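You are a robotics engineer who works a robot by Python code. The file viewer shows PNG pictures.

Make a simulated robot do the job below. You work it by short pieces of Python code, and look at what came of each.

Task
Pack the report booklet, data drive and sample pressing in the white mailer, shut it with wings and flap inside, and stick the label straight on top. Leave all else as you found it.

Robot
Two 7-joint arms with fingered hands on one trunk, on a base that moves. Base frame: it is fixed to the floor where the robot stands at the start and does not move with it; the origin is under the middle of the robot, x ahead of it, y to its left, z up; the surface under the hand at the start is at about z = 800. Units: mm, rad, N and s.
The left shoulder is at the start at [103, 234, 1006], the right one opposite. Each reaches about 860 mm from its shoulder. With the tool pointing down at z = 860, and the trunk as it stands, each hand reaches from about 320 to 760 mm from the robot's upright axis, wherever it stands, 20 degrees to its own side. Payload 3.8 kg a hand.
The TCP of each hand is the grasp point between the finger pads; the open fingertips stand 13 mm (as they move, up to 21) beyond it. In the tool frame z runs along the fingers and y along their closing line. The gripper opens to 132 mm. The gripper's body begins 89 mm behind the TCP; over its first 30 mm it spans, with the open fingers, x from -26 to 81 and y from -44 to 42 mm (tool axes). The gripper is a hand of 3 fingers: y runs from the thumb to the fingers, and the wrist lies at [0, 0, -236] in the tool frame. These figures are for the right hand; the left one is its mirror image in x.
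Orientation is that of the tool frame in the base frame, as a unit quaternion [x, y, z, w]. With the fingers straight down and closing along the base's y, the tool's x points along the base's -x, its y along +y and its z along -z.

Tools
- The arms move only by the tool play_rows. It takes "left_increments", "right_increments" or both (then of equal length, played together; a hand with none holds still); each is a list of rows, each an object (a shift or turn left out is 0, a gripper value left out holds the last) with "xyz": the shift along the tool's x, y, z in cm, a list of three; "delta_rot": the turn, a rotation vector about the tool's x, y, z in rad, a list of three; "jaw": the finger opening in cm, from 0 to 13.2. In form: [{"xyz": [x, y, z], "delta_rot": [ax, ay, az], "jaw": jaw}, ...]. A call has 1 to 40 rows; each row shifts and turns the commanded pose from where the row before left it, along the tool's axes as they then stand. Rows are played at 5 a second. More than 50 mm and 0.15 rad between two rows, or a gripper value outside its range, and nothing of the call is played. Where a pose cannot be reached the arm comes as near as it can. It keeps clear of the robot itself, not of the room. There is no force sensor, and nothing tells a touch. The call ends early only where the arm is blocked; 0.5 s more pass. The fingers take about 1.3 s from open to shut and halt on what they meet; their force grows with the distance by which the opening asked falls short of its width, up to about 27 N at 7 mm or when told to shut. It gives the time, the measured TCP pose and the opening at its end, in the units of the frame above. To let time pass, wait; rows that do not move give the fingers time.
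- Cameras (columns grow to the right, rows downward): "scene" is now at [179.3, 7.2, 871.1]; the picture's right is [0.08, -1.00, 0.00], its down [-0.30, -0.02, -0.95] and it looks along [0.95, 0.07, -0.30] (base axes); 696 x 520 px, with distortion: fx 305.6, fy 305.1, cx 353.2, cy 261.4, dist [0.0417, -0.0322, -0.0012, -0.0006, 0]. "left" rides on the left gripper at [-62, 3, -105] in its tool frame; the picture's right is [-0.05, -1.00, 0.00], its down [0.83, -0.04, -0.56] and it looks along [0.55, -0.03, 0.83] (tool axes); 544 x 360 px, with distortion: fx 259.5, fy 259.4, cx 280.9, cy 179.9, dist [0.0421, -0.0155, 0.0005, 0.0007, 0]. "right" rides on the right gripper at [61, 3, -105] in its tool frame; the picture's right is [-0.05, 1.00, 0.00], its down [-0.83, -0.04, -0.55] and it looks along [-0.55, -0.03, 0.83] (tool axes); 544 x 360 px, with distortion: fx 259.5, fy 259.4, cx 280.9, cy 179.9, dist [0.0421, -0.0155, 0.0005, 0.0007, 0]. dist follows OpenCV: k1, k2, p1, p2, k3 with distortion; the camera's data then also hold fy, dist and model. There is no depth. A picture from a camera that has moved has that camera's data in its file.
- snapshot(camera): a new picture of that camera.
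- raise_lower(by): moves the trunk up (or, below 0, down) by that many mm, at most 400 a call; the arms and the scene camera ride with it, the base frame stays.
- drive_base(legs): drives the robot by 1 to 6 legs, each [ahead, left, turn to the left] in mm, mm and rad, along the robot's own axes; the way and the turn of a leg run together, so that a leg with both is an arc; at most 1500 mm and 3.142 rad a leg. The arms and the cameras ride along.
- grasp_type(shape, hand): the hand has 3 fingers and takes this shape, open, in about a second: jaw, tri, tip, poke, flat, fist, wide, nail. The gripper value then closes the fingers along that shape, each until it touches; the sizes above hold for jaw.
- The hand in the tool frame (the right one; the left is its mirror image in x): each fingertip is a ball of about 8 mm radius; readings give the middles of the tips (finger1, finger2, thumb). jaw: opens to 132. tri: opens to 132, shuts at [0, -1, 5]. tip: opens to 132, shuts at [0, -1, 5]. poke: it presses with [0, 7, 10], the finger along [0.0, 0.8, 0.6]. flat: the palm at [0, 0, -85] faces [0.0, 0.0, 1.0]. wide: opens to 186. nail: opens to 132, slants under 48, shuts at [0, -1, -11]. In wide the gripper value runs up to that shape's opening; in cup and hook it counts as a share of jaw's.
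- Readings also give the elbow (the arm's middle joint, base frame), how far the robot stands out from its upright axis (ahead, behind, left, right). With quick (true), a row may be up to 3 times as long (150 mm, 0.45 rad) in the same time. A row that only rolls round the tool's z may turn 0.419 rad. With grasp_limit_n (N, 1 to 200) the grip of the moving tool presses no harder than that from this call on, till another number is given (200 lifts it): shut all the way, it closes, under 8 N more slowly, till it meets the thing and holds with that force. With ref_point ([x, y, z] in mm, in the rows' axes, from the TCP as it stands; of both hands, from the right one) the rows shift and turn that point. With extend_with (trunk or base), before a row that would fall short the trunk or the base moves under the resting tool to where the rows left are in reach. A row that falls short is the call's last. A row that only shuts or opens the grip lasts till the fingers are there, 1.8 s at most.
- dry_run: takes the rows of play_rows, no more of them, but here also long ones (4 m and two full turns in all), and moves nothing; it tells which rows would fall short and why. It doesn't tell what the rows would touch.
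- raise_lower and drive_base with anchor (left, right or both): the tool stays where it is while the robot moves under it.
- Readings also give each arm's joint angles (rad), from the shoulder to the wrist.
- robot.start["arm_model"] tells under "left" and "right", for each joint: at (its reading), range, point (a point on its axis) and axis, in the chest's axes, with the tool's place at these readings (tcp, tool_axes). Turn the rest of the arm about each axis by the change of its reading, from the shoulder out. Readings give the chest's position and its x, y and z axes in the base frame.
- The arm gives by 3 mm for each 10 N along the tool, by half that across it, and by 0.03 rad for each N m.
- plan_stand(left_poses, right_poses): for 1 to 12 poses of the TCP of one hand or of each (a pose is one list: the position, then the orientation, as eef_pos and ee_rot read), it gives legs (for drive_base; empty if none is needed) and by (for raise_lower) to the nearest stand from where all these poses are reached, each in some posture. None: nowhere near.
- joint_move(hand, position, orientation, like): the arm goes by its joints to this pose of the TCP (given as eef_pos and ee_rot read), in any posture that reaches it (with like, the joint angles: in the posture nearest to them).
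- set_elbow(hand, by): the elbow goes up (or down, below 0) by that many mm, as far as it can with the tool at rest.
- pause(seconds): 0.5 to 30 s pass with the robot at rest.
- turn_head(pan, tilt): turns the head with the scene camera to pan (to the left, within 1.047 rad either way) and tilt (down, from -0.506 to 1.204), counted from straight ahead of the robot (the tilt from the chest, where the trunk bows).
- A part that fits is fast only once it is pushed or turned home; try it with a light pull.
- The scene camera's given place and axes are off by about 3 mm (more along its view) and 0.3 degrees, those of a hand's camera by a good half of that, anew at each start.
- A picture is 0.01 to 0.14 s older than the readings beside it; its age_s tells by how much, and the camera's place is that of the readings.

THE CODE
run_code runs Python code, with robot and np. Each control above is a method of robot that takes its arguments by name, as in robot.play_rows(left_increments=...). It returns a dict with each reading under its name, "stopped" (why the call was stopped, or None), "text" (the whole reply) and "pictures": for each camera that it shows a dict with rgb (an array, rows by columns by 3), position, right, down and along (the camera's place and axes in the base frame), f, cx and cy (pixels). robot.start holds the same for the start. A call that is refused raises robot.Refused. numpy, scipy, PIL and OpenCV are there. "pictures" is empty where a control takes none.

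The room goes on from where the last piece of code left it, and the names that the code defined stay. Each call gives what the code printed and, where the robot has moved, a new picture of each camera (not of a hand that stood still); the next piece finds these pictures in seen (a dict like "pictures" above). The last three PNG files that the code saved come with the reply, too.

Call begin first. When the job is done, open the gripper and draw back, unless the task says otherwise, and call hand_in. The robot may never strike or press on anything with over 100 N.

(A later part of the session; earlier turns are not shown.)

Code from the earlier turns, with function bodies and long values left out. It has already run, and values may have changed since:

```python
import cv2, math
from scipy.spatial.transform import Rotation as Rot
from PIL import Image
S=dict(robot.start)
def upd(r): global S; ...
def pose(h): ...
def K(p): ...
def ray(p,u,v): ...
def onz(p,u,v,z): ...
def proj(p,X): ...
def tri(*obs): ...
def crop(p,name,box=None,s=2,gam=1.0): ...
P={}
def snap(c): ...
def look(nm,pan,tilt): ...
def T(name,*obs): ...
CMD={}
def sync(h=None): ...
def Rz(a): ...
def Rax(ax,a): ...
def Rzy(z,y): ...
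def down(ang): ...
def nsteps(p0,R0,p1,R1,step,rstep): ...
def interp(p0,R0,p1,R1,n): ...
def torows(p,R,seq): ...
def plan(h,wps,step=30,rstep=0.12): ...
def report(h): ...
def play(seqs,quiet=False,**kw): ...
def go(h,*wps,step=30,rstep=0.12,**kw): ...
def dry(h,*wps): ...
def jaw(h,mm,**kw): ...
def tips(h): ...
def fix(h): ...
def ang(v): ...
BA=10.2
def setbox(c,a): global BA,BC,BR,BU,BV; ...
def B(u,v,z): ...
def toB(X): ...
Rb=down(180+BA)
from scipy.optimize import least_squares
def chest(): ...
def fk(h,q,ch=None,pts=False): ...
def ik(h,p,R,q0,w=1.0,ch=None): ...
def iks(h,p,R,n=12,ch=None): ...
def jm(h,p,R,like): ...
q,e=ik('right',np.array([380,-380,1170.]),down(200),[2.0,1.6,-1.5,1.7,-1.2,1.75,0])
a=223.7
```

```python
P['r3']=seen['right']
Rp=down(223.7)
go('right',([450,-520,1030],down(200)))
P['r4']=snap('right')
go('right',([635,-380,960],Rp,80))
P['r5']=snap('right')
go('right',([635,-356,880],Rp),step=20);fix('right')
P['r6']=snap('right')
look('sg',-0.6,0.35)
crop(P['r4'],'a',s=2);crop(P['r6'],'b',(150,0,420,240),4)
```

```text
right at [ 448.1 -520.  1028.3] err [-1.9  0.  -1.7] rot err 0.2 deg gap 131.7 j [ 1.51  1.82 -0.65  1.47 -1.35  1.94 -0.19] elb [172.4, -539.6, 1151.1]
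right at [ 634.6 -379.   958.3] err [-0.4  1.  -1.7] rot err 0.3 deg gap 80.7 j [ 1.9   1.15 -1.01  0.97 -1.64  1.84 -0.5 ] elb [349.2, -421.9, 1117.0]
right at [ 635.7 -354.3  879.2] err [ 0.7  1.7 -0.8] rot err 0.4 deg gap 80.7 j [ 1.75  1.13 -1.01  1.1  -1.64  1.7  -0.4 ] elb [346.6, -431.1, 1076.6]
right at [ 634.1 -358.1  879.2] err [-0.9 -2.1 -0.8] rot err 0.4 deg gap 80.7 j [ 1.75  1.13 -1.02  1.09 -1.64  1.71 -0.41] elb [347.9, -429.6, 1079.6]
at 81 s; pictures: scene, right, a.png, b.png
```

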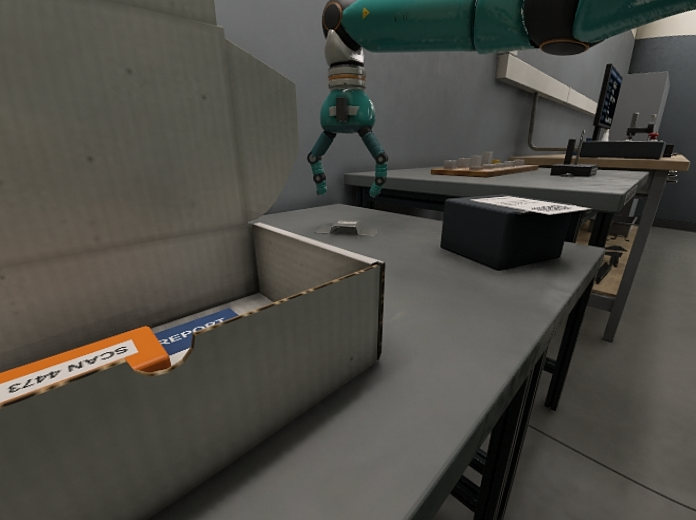

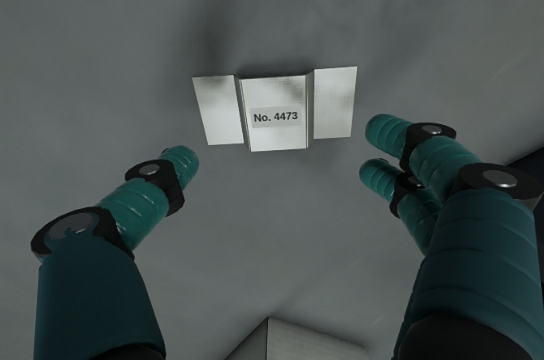

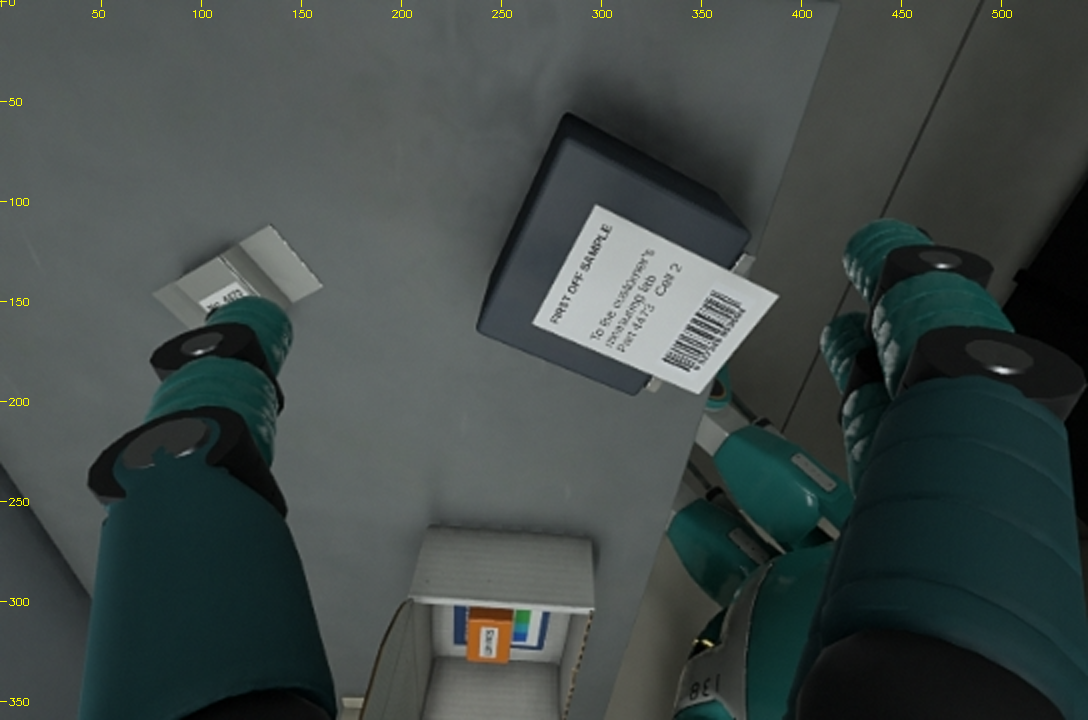

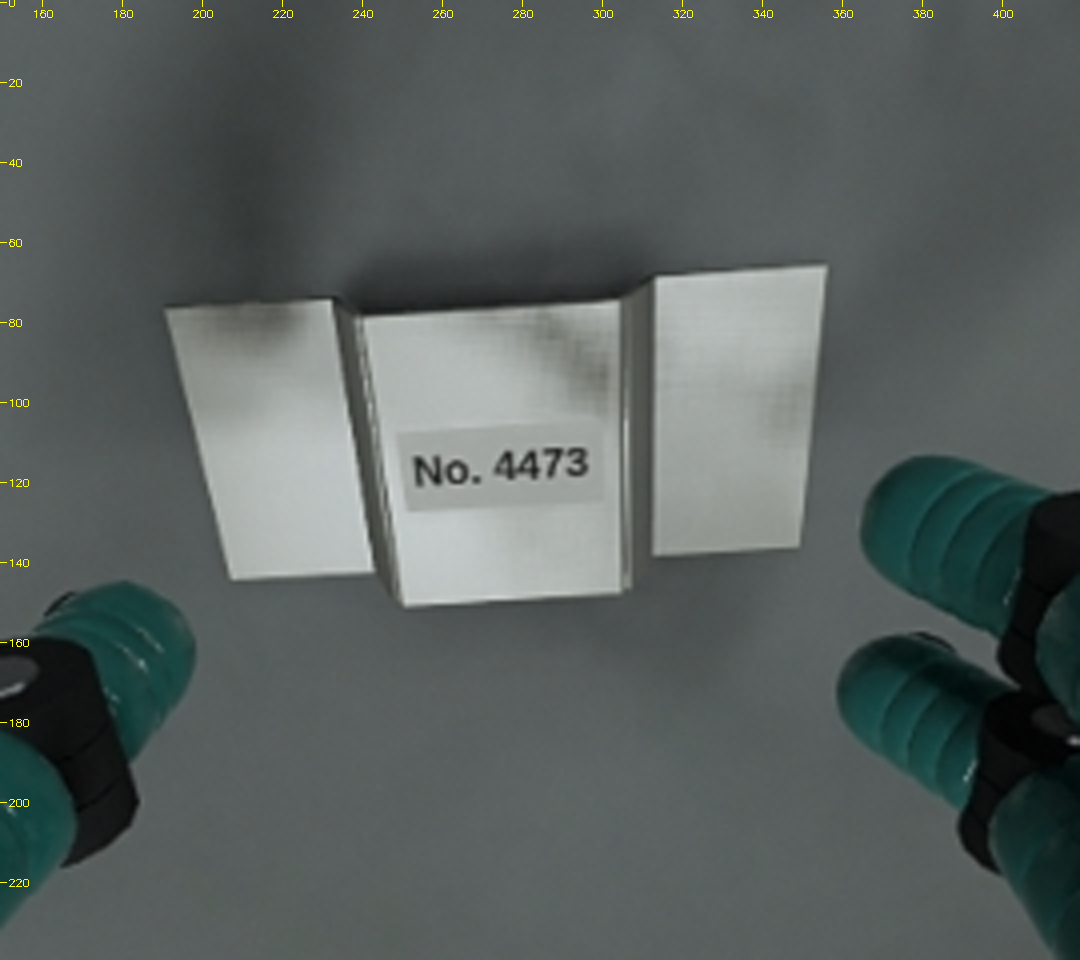

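```python
c=[onz(P['r6'],u,v,801) for u,v in [(190.5,76.5),(356,65.5),(349,136),(207,144.3)]];cp=np.mean(c,0);print(c,cp,ang(c[0]-c[1]),ang(c[3]-c[2]),ang(c[2]-c[1]),np.linalg.norm(c[0]-c[1]),np.linalg.norm(c[2]-c[1]))
ap=(ang(c[0]-c[1])+ang(c[3]-c[2]))/2
Rp=down(180+ap)
go('right',([cp[0],cp[1],840],Rp),step=15)
print(tips('right'))
e=pose('right')[0]-CMD['right'][0]
go('right',(np.array([cp[0],cp[1],816])-e,Rp),step=6)
print(tips('right'))
jaw('right',25,grasp_limit_n=8)
print(tips('right'))
go('right',(np.array([cp[0],cp[1],845])-e,Rp),step=6)
crop(snap('scene'),'a',(280,130,420,260),6,0.8)
```

```text
[array([ 691.6, -334.9,  801. ]), array([ 613.6, -411.6,  801. ]), array([ 579. , -376.2,  801. ]), array([ 656.9, -299.5,  801. ])] [ 635.3 -355.5  801. ] 44.523613167747435 44.548040545475104 134.34443274536662 109.3570071400337 49.56340991414421
right at [ 633.3 -354.9  839.7] err [-2.   0.6 -0.3] rot err 0.3 deg gap 80.7 j [ 1.69  1.11 -1.03  1.1  -1.66  1.64 -0.42] elb [344.7, -428.8, 1063.3]
[[ 607.3 -396.6  834.9]
 [ 590.3 -380.   834.9]
 [ 668.5 -320.5  834.1]]
right at [ 637.7 -355.4  829.6] err [ 0.5  0.8 13.3] rot err 1.7 deg gap 80.7 j [ 1.69  1.08 -1.04  1.05 -1.68  1.63 -0.44] elb [351.6, -422.9, 1058.1]
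[[ 610.7 -398.8  826.8]
 [ 594.7 -382.2  826.4]
 [ 672.6 -320.9  822.8]]
right gap 25.2 [[11.6, 20.3, 5.2], [-11.8, 20.7, 5.9], [-0.6, -20.4, 3.6]]
[[ 630.6 -380.3  812.8]
 [ 613.9 -364.   812.1]
 [ 651.  -343.1  814.2]]
right at [ 636.3 -358.9  846. ] err [-0.9 -2.7  0.7] rot err 0.3 deg gap 25.5 j [ 1.7   1.11 -1.03  1.08 -1.66  1.64 -0.44] elb [345.3, -426.3, 1064.8]
at 87 s; pictures: scene, right, a.png
```

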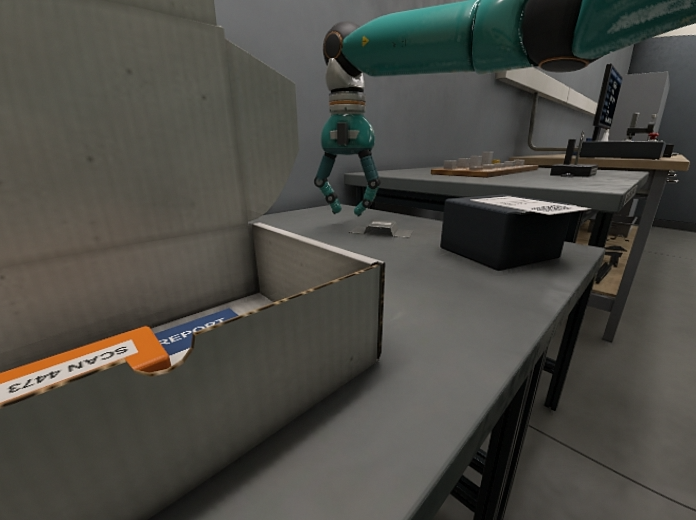

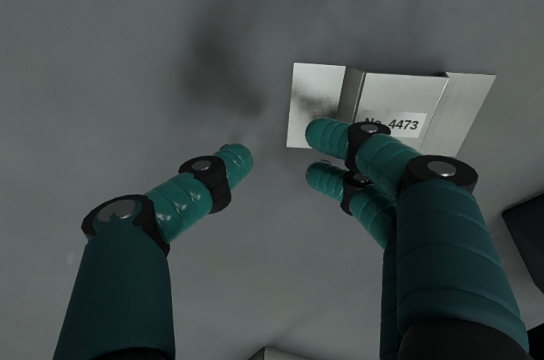

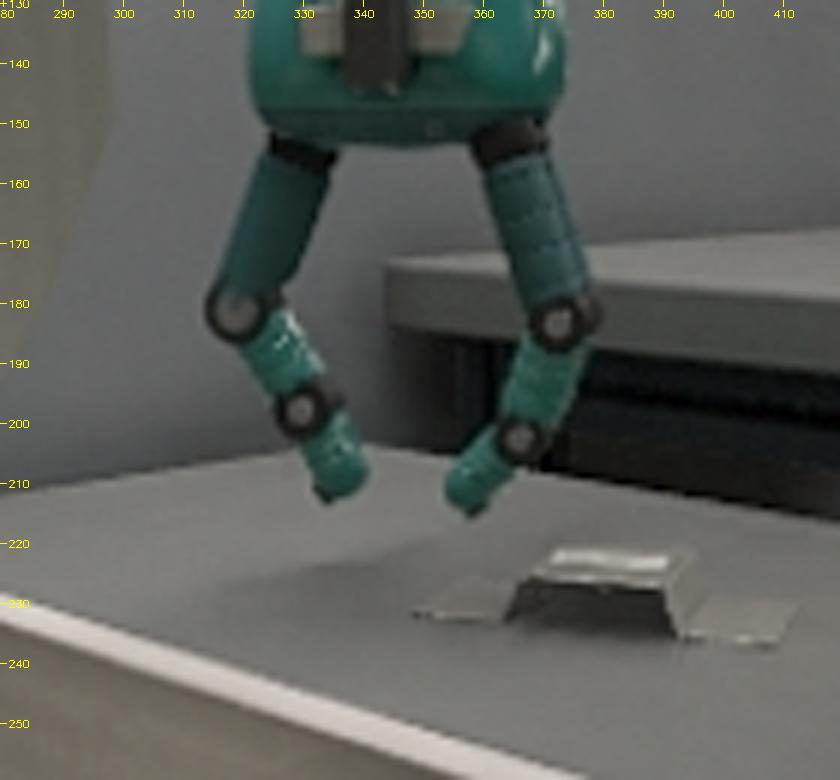

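```python
P['r7']=seen['right']
c=[onz(P['r7'],u,v,801) for u,v in [(293,63),(496,75),(287,147)]];print(c,(c[1]+c[2])/2)
cp2=(c[1]+c[2])/2
sync('right')
go('right',([cp2[0],cp2[1],880],Rp,80),step=15)
P['r8']=snap('right')
crop(P['r8'],'a',(150,0,420,240),4)
crop(snap('scene'),'b',(320,130,460,260),6,0.8)
print(S['chest position'])
```

```text
[array([ 654.7, -390. ,  801. ]), array([ 568., -458.,  801.]), array([ 623.5, -351.3,  801. ])] [ 595.7 -404.7  801. ]
right at [ 595.4 -403.5  881.5] err [-0.3  1.2  1.5] rot err 0.2 deg gap 78.5 j [ 1.66  1.3  -0.98  1.25 -1.59  1.69 -0.44] elb [307.4, -472.7, 1082.7]
[40.6, -0.7, 1071.7]
at 89 s; pictures: scene, right, a.png, b.png
```

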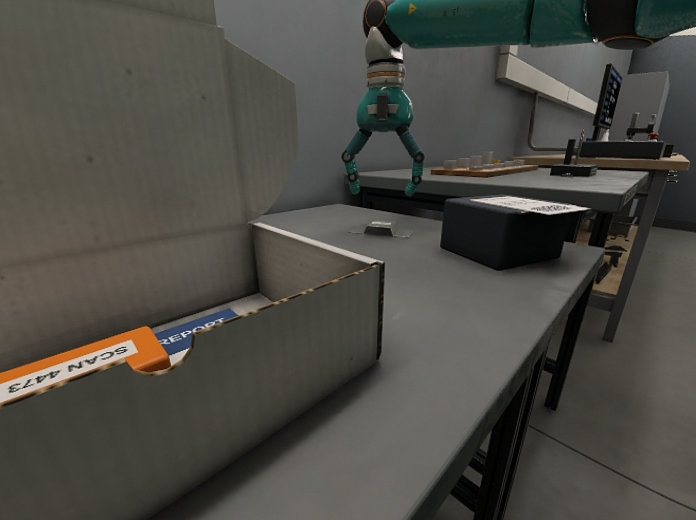

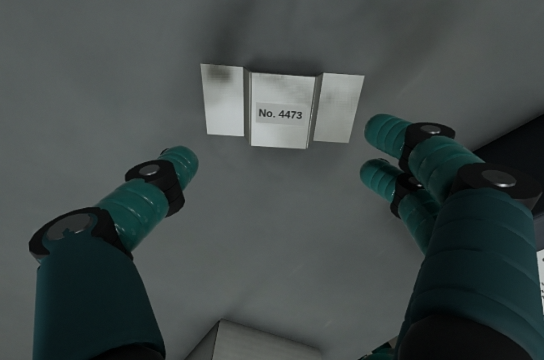

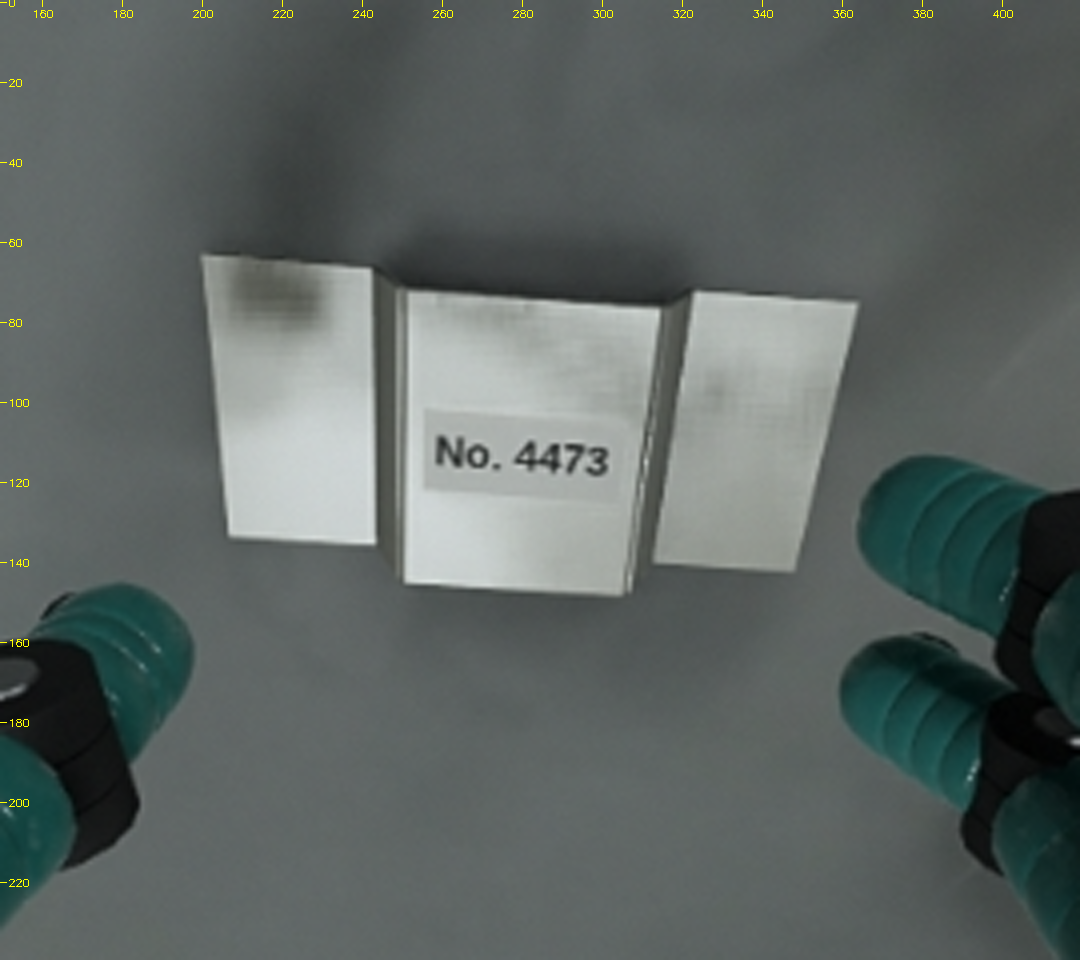

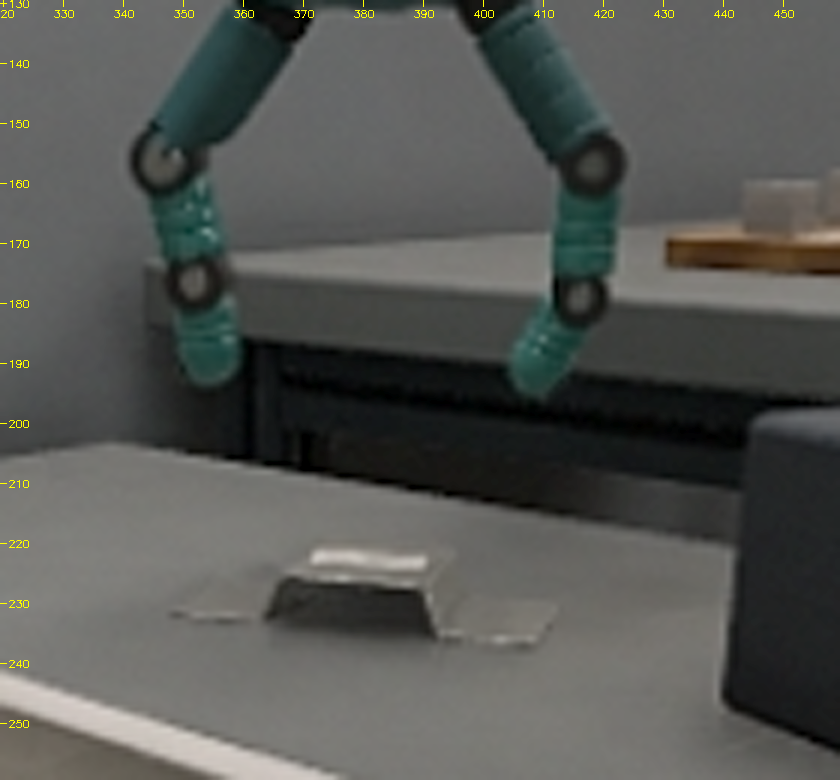

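```python
c=[onz(P['r8'],u,v,801) for u,v in [(200,63),(364,75),(348,142),(206.5,133.3)]];cp=np.mean(c,0)
ap=(ang(c[0]-c[1])+ang(c[3]-c[2]))/2;print(cp,ap)
Rp=down(180+ap)
go('right',([cp[0],cp[1],845],Rp,70),step=12)
e=pose('right')[0]-CMD['right'][0]
ims=[]
for z in (836,832,829,826,823,821,819):
    go('right',(np.array([cp[0],cp[1],z])-e,Rp),quiet=True)
    p,_=pose('right');print(z,p,tips('right')[:,2],S['right_finger_gap'])
    im=snap('scene')['rgb'][185:255,330:430];ims.append(cv2.resize(im,None,fx=4,fy=4,interpolation=cv2.INTER_CUBIC))
    if p[2]-z>2.0: break
while len(ims)%3: ims.append(ims[0]*0)
Image.fromarray(np.vstack([np.hstack(ims[i:i+3]) for i in range(0,len(ims),3)])).save('a.png')
```

```text
[ 597.5 -405.5  801. ] 37.94124144536896
right at [ 597.5 -403.7  844.5] err [ 0.   1.8 -0.5] rot err 0.3 deg gap 68.2 j [ 1.6   1.29 -0.99  1.25 -1.61  1.62 -0.33] elb [304.8, -475.2, 1069.2]
836 [ 598.3 -405.8  836.3] [831.5 831.3 832.9] 69.5
832 [ 599.1 -406.4  832.5] [827.7 827.5 829.1] 69.5
829 [ 598.  -406.   829.8] [825.1 824.8 826.3] 69.5
826 [ 596.9 -406.1  826. ] [821.3 821.  822.5] 69.5
823 [ 597.3 -406.2  822.3] [817.5 817.3 818.9] 69.5
821 [ 596.8 -405.9  821.4] [816.6 816.4 818. ] 69.5
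819 [ 598.  -405.7  819.2] [814.4 814.2 815.8] 69.5
at 94 s; pictures: scene, right, a.png
```

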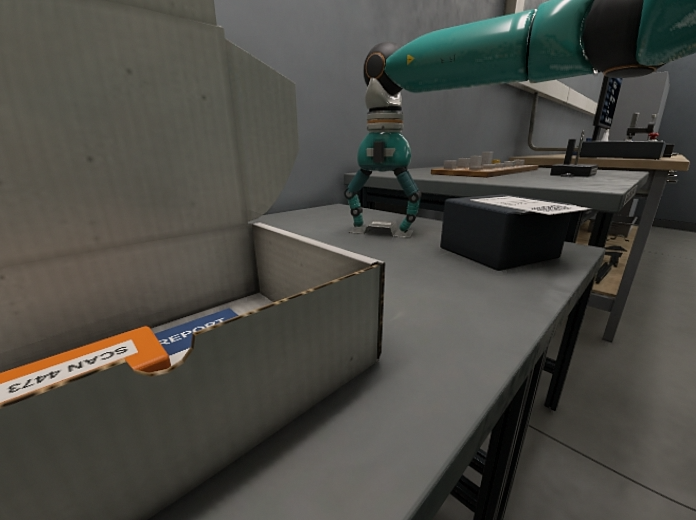

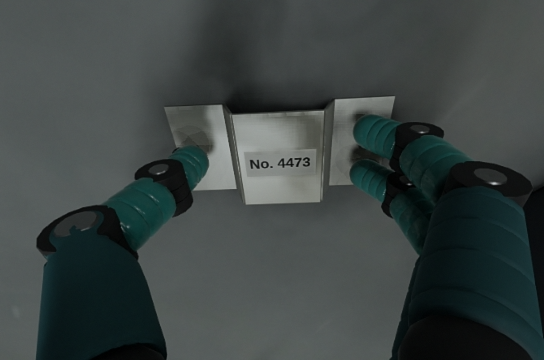

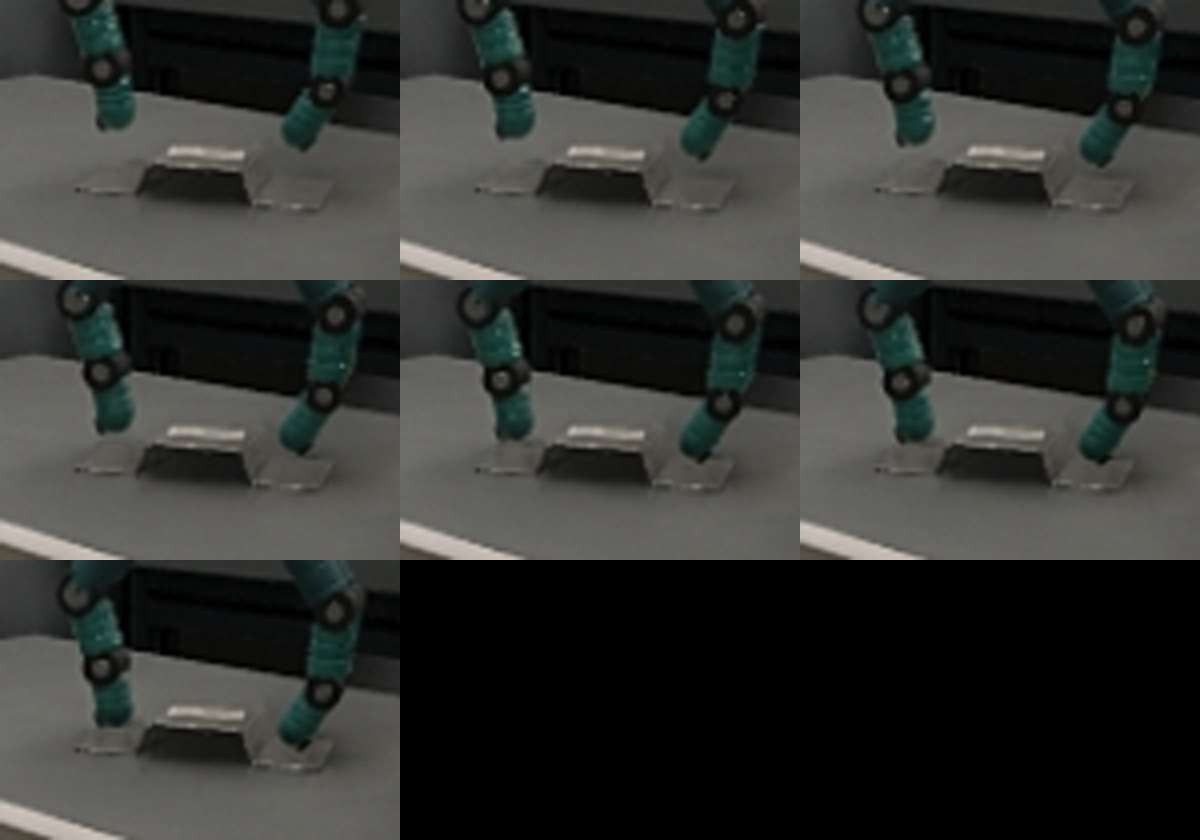

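```python
P['r9']=seen['right']
T('top',('r8',251.5,71.5),('r9',232.5,114));T('top2',('r8',305,148),('r9',321,202));T('fl',('r8',200,63),('r9',164,106))
go('right',(np.array([cp[0],cp[1],818.3])-e,Rp))
jaw('right',30,grasp_limit_n=6)
print(tips('right'))
crop(snap('scene'),'a',(320,170,460,260),6,0.8)
```

```text
top [ 627.9 -413.5  817.2] [0.3, 0.3]
top2 [ 568.1 -399.8  820.1] [0.5, 0.5]
fl [ 655.5 -391.3  800.6] [0.1, 0.1]
right at [ 597.7 -405.7  818.4] err [ 0.2  1.6 -0.4] rot err 0.2 deg gap 69.5 j [ 1.56  1.27 -1.    1.25 -1.62  1.57 -0.34] elb [306.3, -474.4, 1058.9]
right gap 42.5 [[12.0, 29.5, 4.1], [-12.4, 29.8, 5.0], [-0.3, -29.6, 3.5]]
[[ 581.9 -433.3  814.4]
 [ 566.6 -414.3  813.5]
 [ 620.8 -387.2  814.8]]
at 95 s; pictures: scene, right, a.png
```

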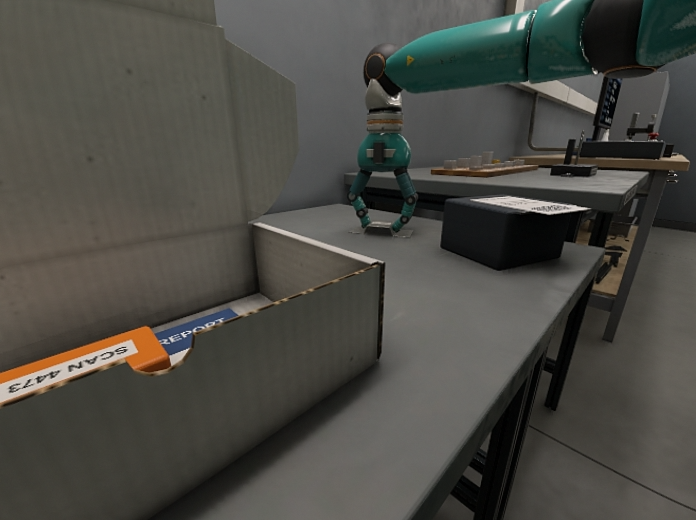

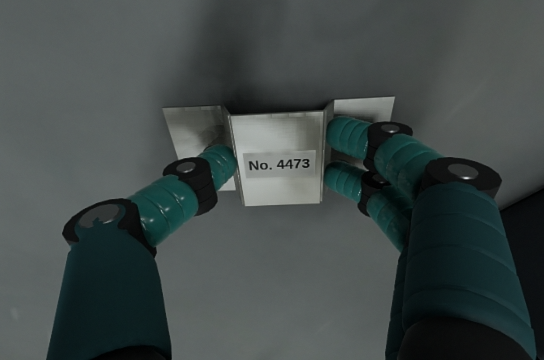

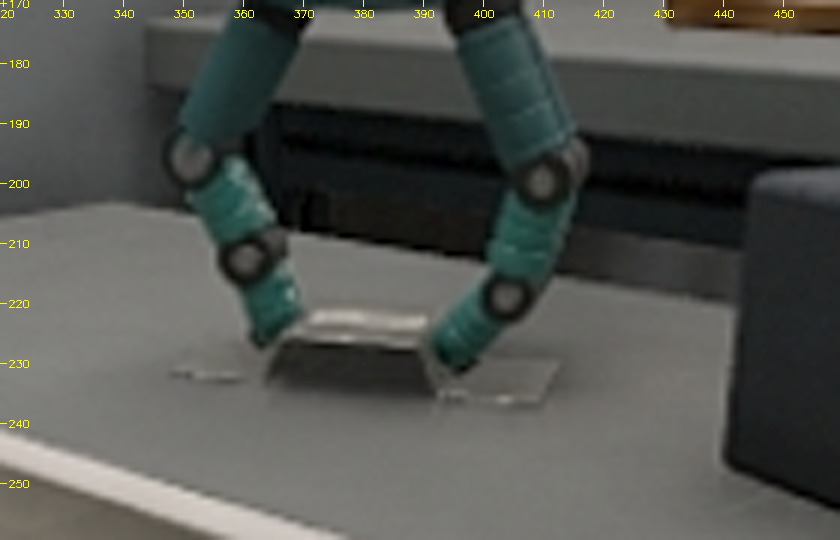

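```python
go('right',(np.array([cp[0],cp[1],835])-e,Rp),step=4)
upd(robot.pause(seconds=1))
print(S['right_finger_gap'])
crop(snap('scene'),'a',(320,170,460,260),6,0.8)
```

```text
right at [ 597.9 -406.5  834.4] err [ 0.4  0.8 -1.1] rot err 0.2 deg gap 41.7 j [ 1.58  1.28 -0.99  1.25 -1.61  1.6  -0.33] elb [307.2, -472.7, 1060.5]
41.7
at 98 s; pictures: scene, right, a.png
```

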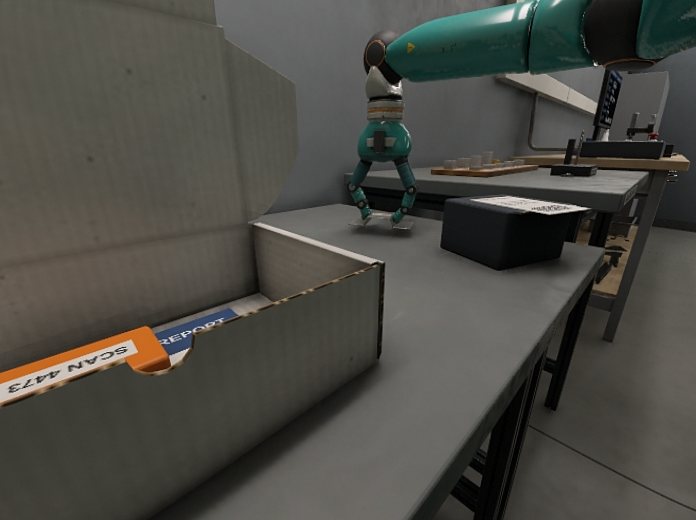

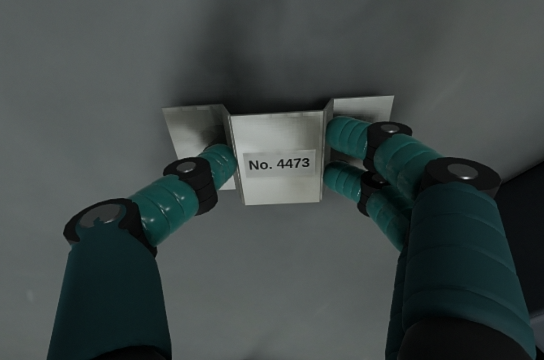

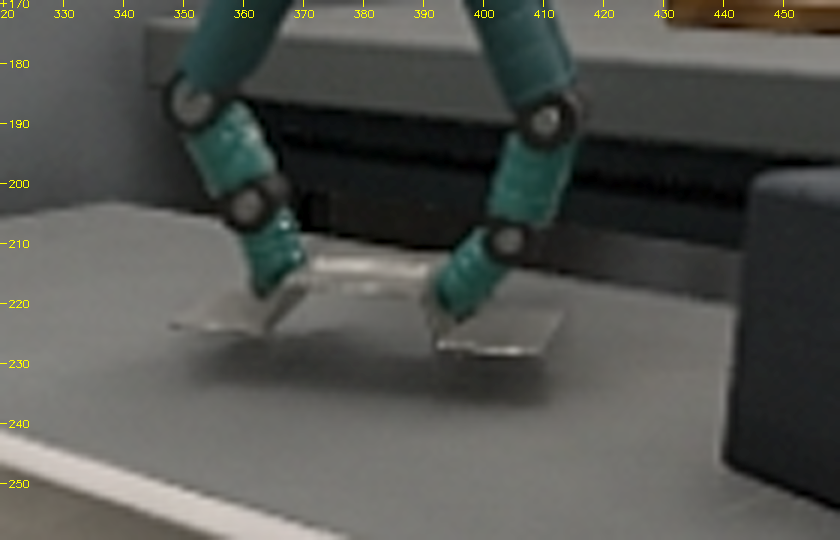

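```python
go('right',(np.array([cp[0],cp[1],900]),Rp),([420,-310,915],Rb),step=15,rstep=0.06)
upd(robot.raise_lower(by=108));sync()
print(S['right_finger_gap'],S['right_eef_pos'],S['left_eef_pos'],S['chest position'])
p=look('sh',0,0.8)
crop(p,'a',(200,150,640,440),2.5,0.8)
```

```text
right at [ 419.1 -310.2  914.6] err [-0.9 -0.2 -0.4] rot err 0.2 deg gap 41.5 j [ 1.54  1.66 -0.85  2.14 -1.35  1.62  0.73] elb [216.9, -529.4, 1129.9]
40.3 [421.4, -309.4, 1020.1] [323.2, 329.5, 1052.1] [-15.6, -0.4, 1183.0]
at 105 s; pictures: scene, right, left, a.png
```

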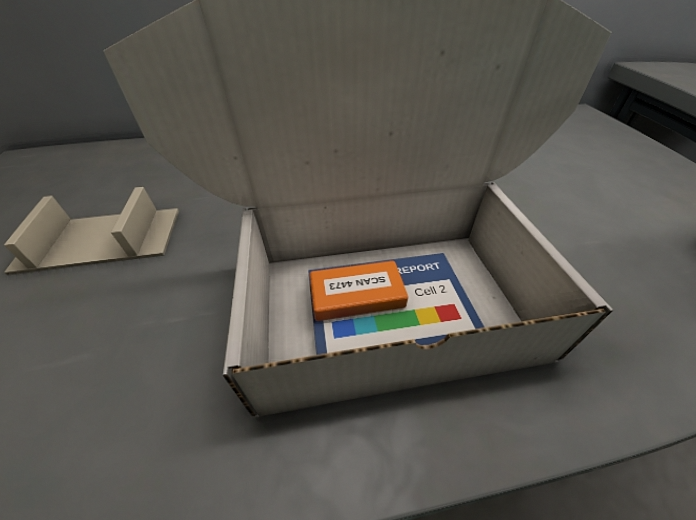

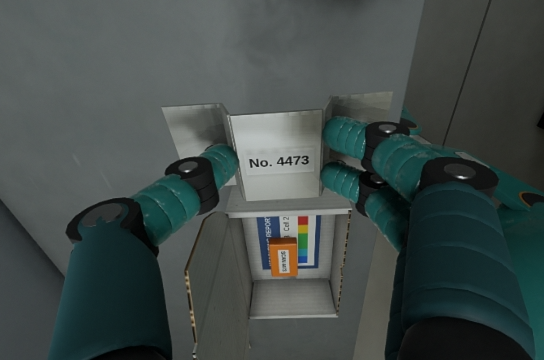

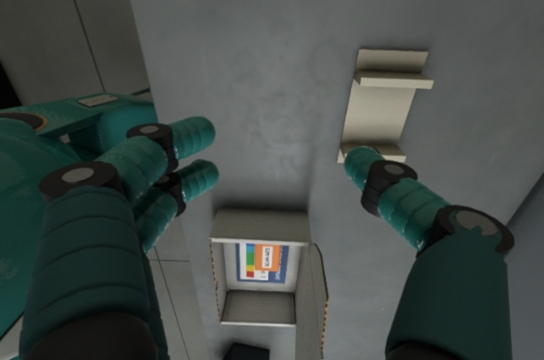

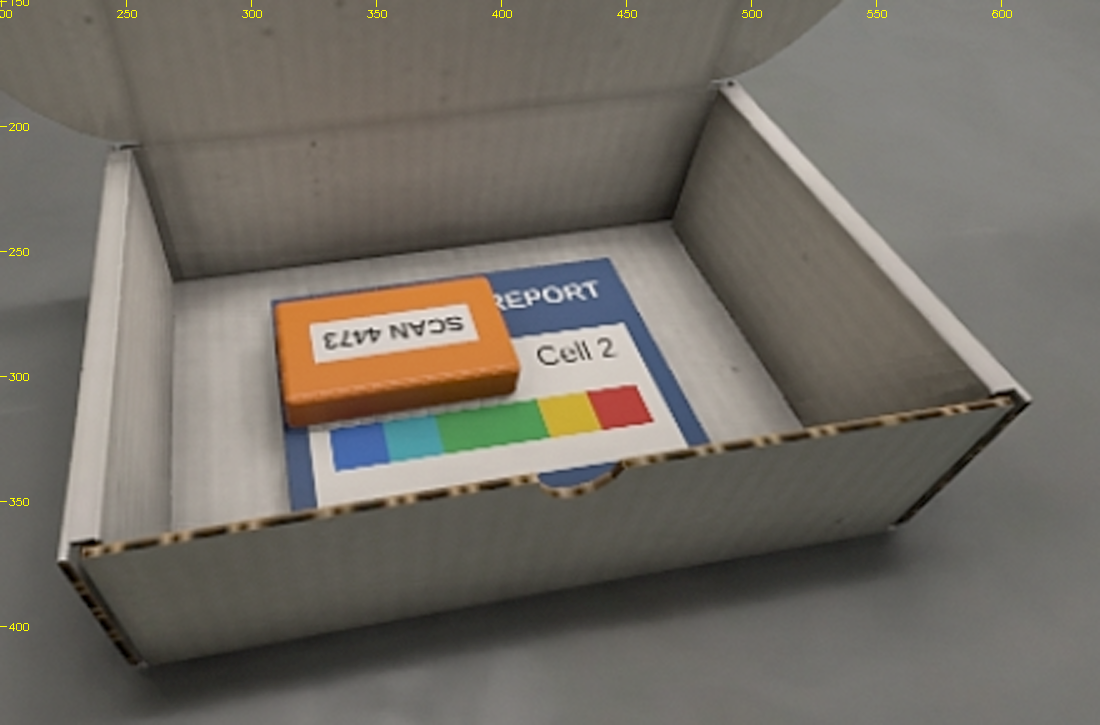

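```python
def boxfit(p,pts):
    W={k:onz(p,*v) for k,v in pts.items()}
    ref={'FLout':(-81.3,124.8),'FRout':(-80.5,-126.0),'FLin':(-77.3,115.7),'FRin':(-76.9,-115.8),'BLin':(76.7,116.7),'BRin':(77.4,-116.6),'flBL':(77.1,115.2),'flBR':(76.2,-116.9),'FLb':(-81.6,122),'FRb':(-79.7,-124.6)}
    def f(x): return np.concatenate([(Rz(x[2])[:2,:2]@np.array(ref[k])+x[:2]-W[k][:2]) for k in W])
    s=least_squares(f,[BC[0],BC[1],BA]);print('box',s.x,'res',np.abs(s.fun).max());return s.x
x=boxfit(P['sh'],{'FLout':(222.5,374,873.5),'FRout':(612,309.5,873.5),'BLin':(252,210,873.5),'BRin':(487,185,873.5),'flBL':(269,261.5,803),'flBR':(468.5,237,803),'FLb':(256,416,800),'FRb':(555.5,361,800)})
setbox(x[:2],x[2]);Rb=down(180+BA)
print([toB(onz(P['sh'],*v)) for v in [(394.5,260,825),(406.5,297,825),(443,252.5,811)]])
go('right',(B(-8,-250,915),Rb),(B(-8,-42,912),Rb),(B(-2,-42,870),Rb),step=20)
e=pose('right')[0]-CMD['right'][0]
go('right',(B(-2,-42,838)-e,Rb),step=10)
```

```text
box [366.9 -34.7   9.9] res 1.4596659095107611
[array([ 35.1, -13.3, 825. ]), array([-11.9, -11.5, 825. ]), array([ 50.1, -73.4, 811. ])]
right at [371.8 -74.2 872.1] err [-0.4  2.2  2.1] rot err 0.6 deg gap 30.1 j [ 1.21  0.71 -1.13  1.97 -1.87  1.64  1.26] elb [303.2, -368.4, 1093.3]
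right at [372.  -77.3 837.7] err [-0.5  1.3  1.8] rot err 0.6 deg gap 30.1 j [ 1.16  0.7  -1.17  1.94 -1.93  1.58  1.24] elb [297.8, -367.5, 1078.3]
at 111 s; pictures: scene, right
```

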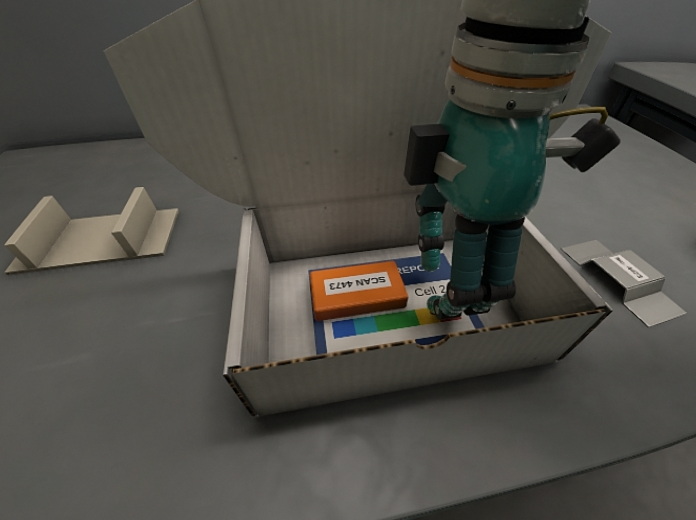

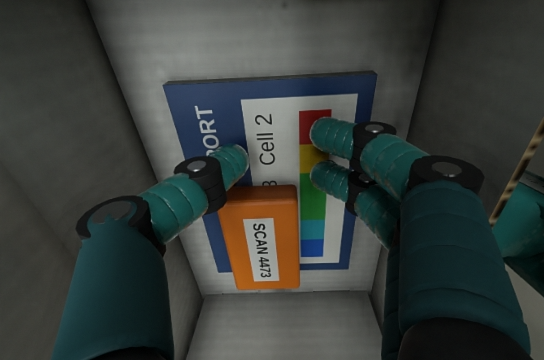

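```python
P['si']=seen['scene']
c=[onz(P['si'],u,v,801) for u,v in [(562,249),(596,240),(686,313),(648,327)]];print(c,np.mean(c,0),[toB(x) for x in c])
cp=np.mean(c,0)
go('right',(B(-8,-42,925),Rb),(B(-8,-250,925),Rb),([cp[0],cp[1],900],Rb,70),step=25)
P['r10']=snap('right')
look('sj',-0.7,0.75)
crop(P['r10'],'a',s=2)
```

```text
[array([ 444.6, -238.6,  801. ]), array([ 459.8, -285.5,  801. ]), array([ 355.9, -316.7,  801. ]), array([ 341.2, -268.7,  801. ])] [ 400.4 -277.4  801. ] [array([  41.5, -214.3,  801. ]), array([  48.4, -263.1,  801. ]), array([ -59.3, -276. ,  801. ]), array([ -65.6, -226.1,  801. ])]
right at [ 399.6 -278.   901.1] err [-0.8 -0.6  1.1] rot err 0.6 deg gap 68.2 j [ 1.02  1.25 -0.93  2.01 -1.71  1.54  0.78] elb [206.0, -503.0, 1152.0]
at 116 s; pictures: scene, right, a.png
```

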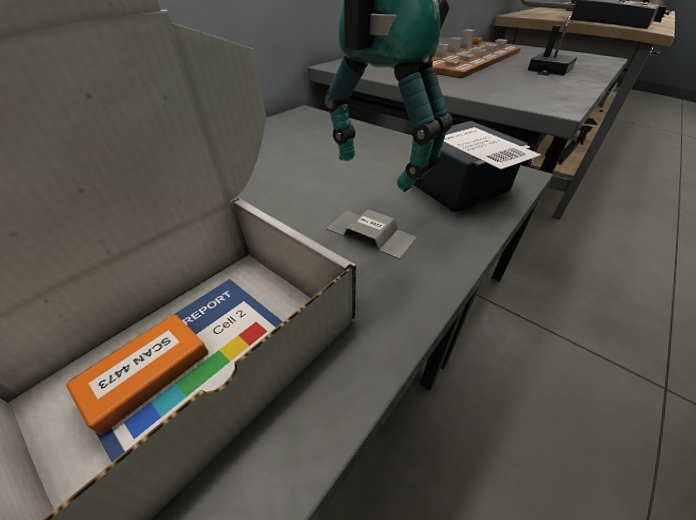

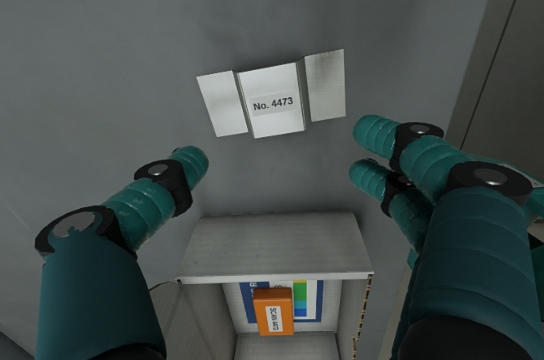

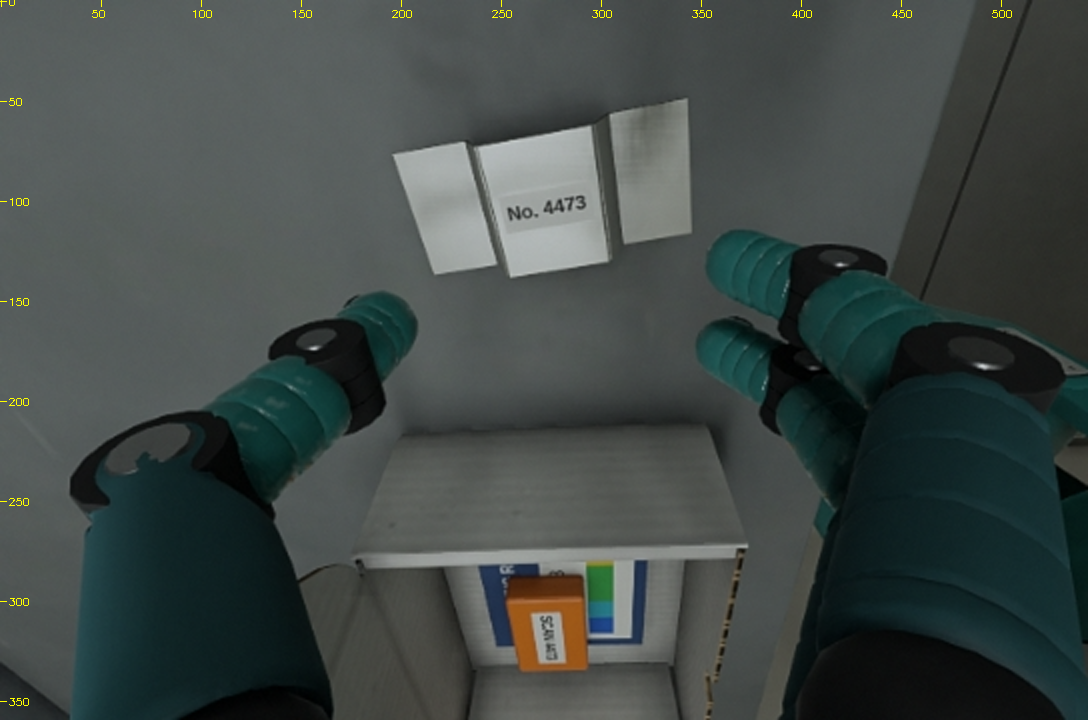

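```python
c=[onz(P['r10'],u,v,801) for u,v in [(195.5,77),(343,49),(345.5,116),(217,137)]];cp=np.mean(c,0)
ap=(ang(c[0]-c[1])+ang(c[3]-c[2]))/2;print(cp,ap)
Rp=down(90+ap)
Rpl=Rax(BU,-8)@down(90+BA)
print('wrist lean',toB(BC-236*Rpl[:,2]))
dry('right',([cp[0],cp[1],900],Rp),([cp[0],cp[1],817],Rp),([cp[0],cp[1],915],Rp),(B(-8,-55,915),Rpl),(B(-2,-55,832),Rpl))
print(np.round(ik('right',B(-2,-55,832),Rpl,np.array([1.16,0.7,-1.17,1.94,-1.93,1.58,2.7]))[0],2))
go('right',([cp[0],cp[1],900],Rp,72),rstep=0.14)
go('right',([cp[0],cp[1],850],Rp),step=15)
P['r11']=snap('right')
crop(P['r11'],'a',s=2)
```

```text
[ 405.5 -278.1  801. ] 17.15281431599558
wrist lean [  0.   32.8 233.7]
DRY right every row is in reach
right fingertips at the last pose, as now bent (base frame): [[355.0, -50.0, 824.0], [378.0, -45.0, 824.0], [381.0, -132.0, 837.0]]
[ 1.2  0.6 -1.2  1.9 -2.   1.7  2.9]
right at [ 404.9 -278.8  901.5] err [-0.6 -0.7  1.5] rot err 0.4 deg gap 70.9 j [ 0.99  1.22 -0.87  1.98 -1.73  1.58  2.21] elb [202.5, -499.1, 1139.4]
right at [ 406.  -277.1  852.8] err [0.5 1.  2.8] rot err 0.6 deg gap 70.9 j [ 0.92  1.17 -0.92  1.94 -1.83  1.5   2.19] elb [202.3, -494.2, 1113.6]
at 120 s; pictures: scene, right, a.png
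```

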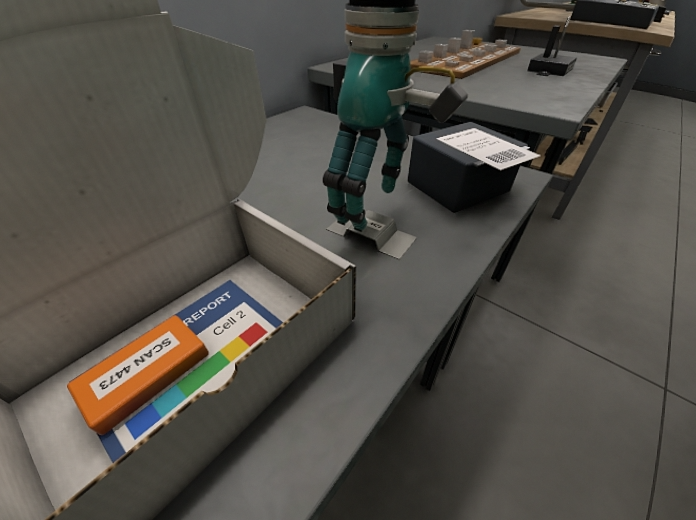

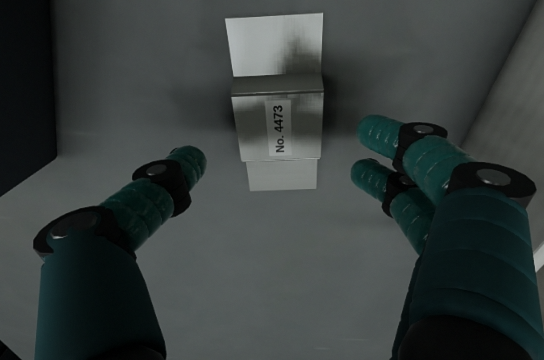

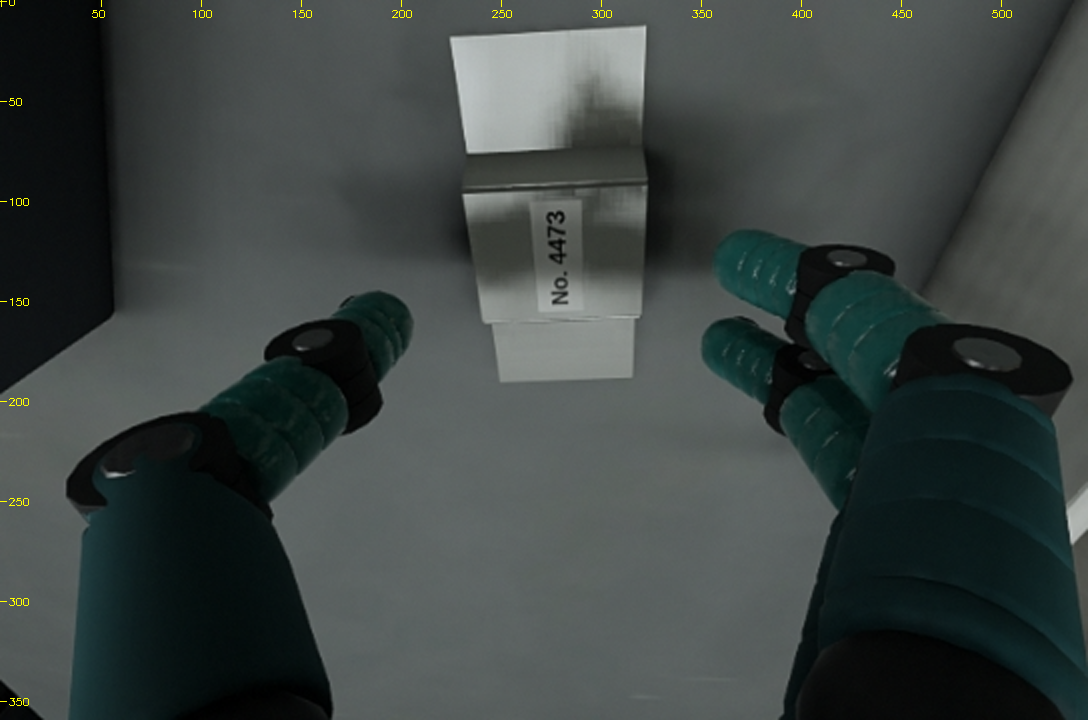

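```python
c=[onz(P['r11'],u,v,801) for u,v in [(224,18),(322.5,12.5),(316,188),(249,190.5)]];cp1=np.mean(c,0);print(cp1,cp)
cp=(cp+2*cp1)/3
e=pose('right')[0]-CMD['right'][0]
for z in (838,828,822,819,817):
    go('right',(np.array([cp[0],cp[1],z])-e,Rp),quiet=True,step=6)
    p,_=pose('right');print(z,p,tips('right')[:,2],S['right_finger_gap'])
    if p[2]-z>2.0: break
jaw('right',30,grasp_limit_n=10)
print(tips('right'))
P['r12']=snap('right')
go('right',(np.array([cp[0],cp[1],835])-e,Rp),step=5)
upd(robot.pause(seconds=2));print(S['right_finger_gap'])
crop(snap('scene'),'a',(300,150,460,280),6,0.8);crop(P['r12'],'b',s=1.5)
```

```text
[ 403.8 -279.2  801. ] [ 405.5 -278.1  801. ]
838 [ 404.5 -278.7  837.3] [832.3 832.  833.3] 70.9
828 [ 405.4 -278.7  828. ] [823.  822.7 824. ] 70.9
822 [ 403.4 -280.   821. ] [815.9 815.6 817.1] 70.9
819 [ 404.8 -279.8  818.2] [813.2 812.9 814.2] 70.9
817 [ 403.  -279.1  816. ] [811.  810.7 812. ] 70.9
right gap 35.3 [[12.0, 23.4, 4.0], [-12.7, 22.4, 4.2], [-0.6, -22.8, 2.9]]
[[ 384.7 -260.4  811.8]
 [ 408.6 -254.   811.8]
 [ 410.5 -300.8  813. ]]
right at [ 405.  -279.3  834.5] err [1.1 0.5 2.3] rot err 0.6 deg gap 23.1 j [ 0.9   1.16 -0.96  1.93 -1.85  1.46  2.19] elb [201.1, -498.8, 1111.4]
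31.2
at 127 s; pictures: scene, right, a.png, b.png
```

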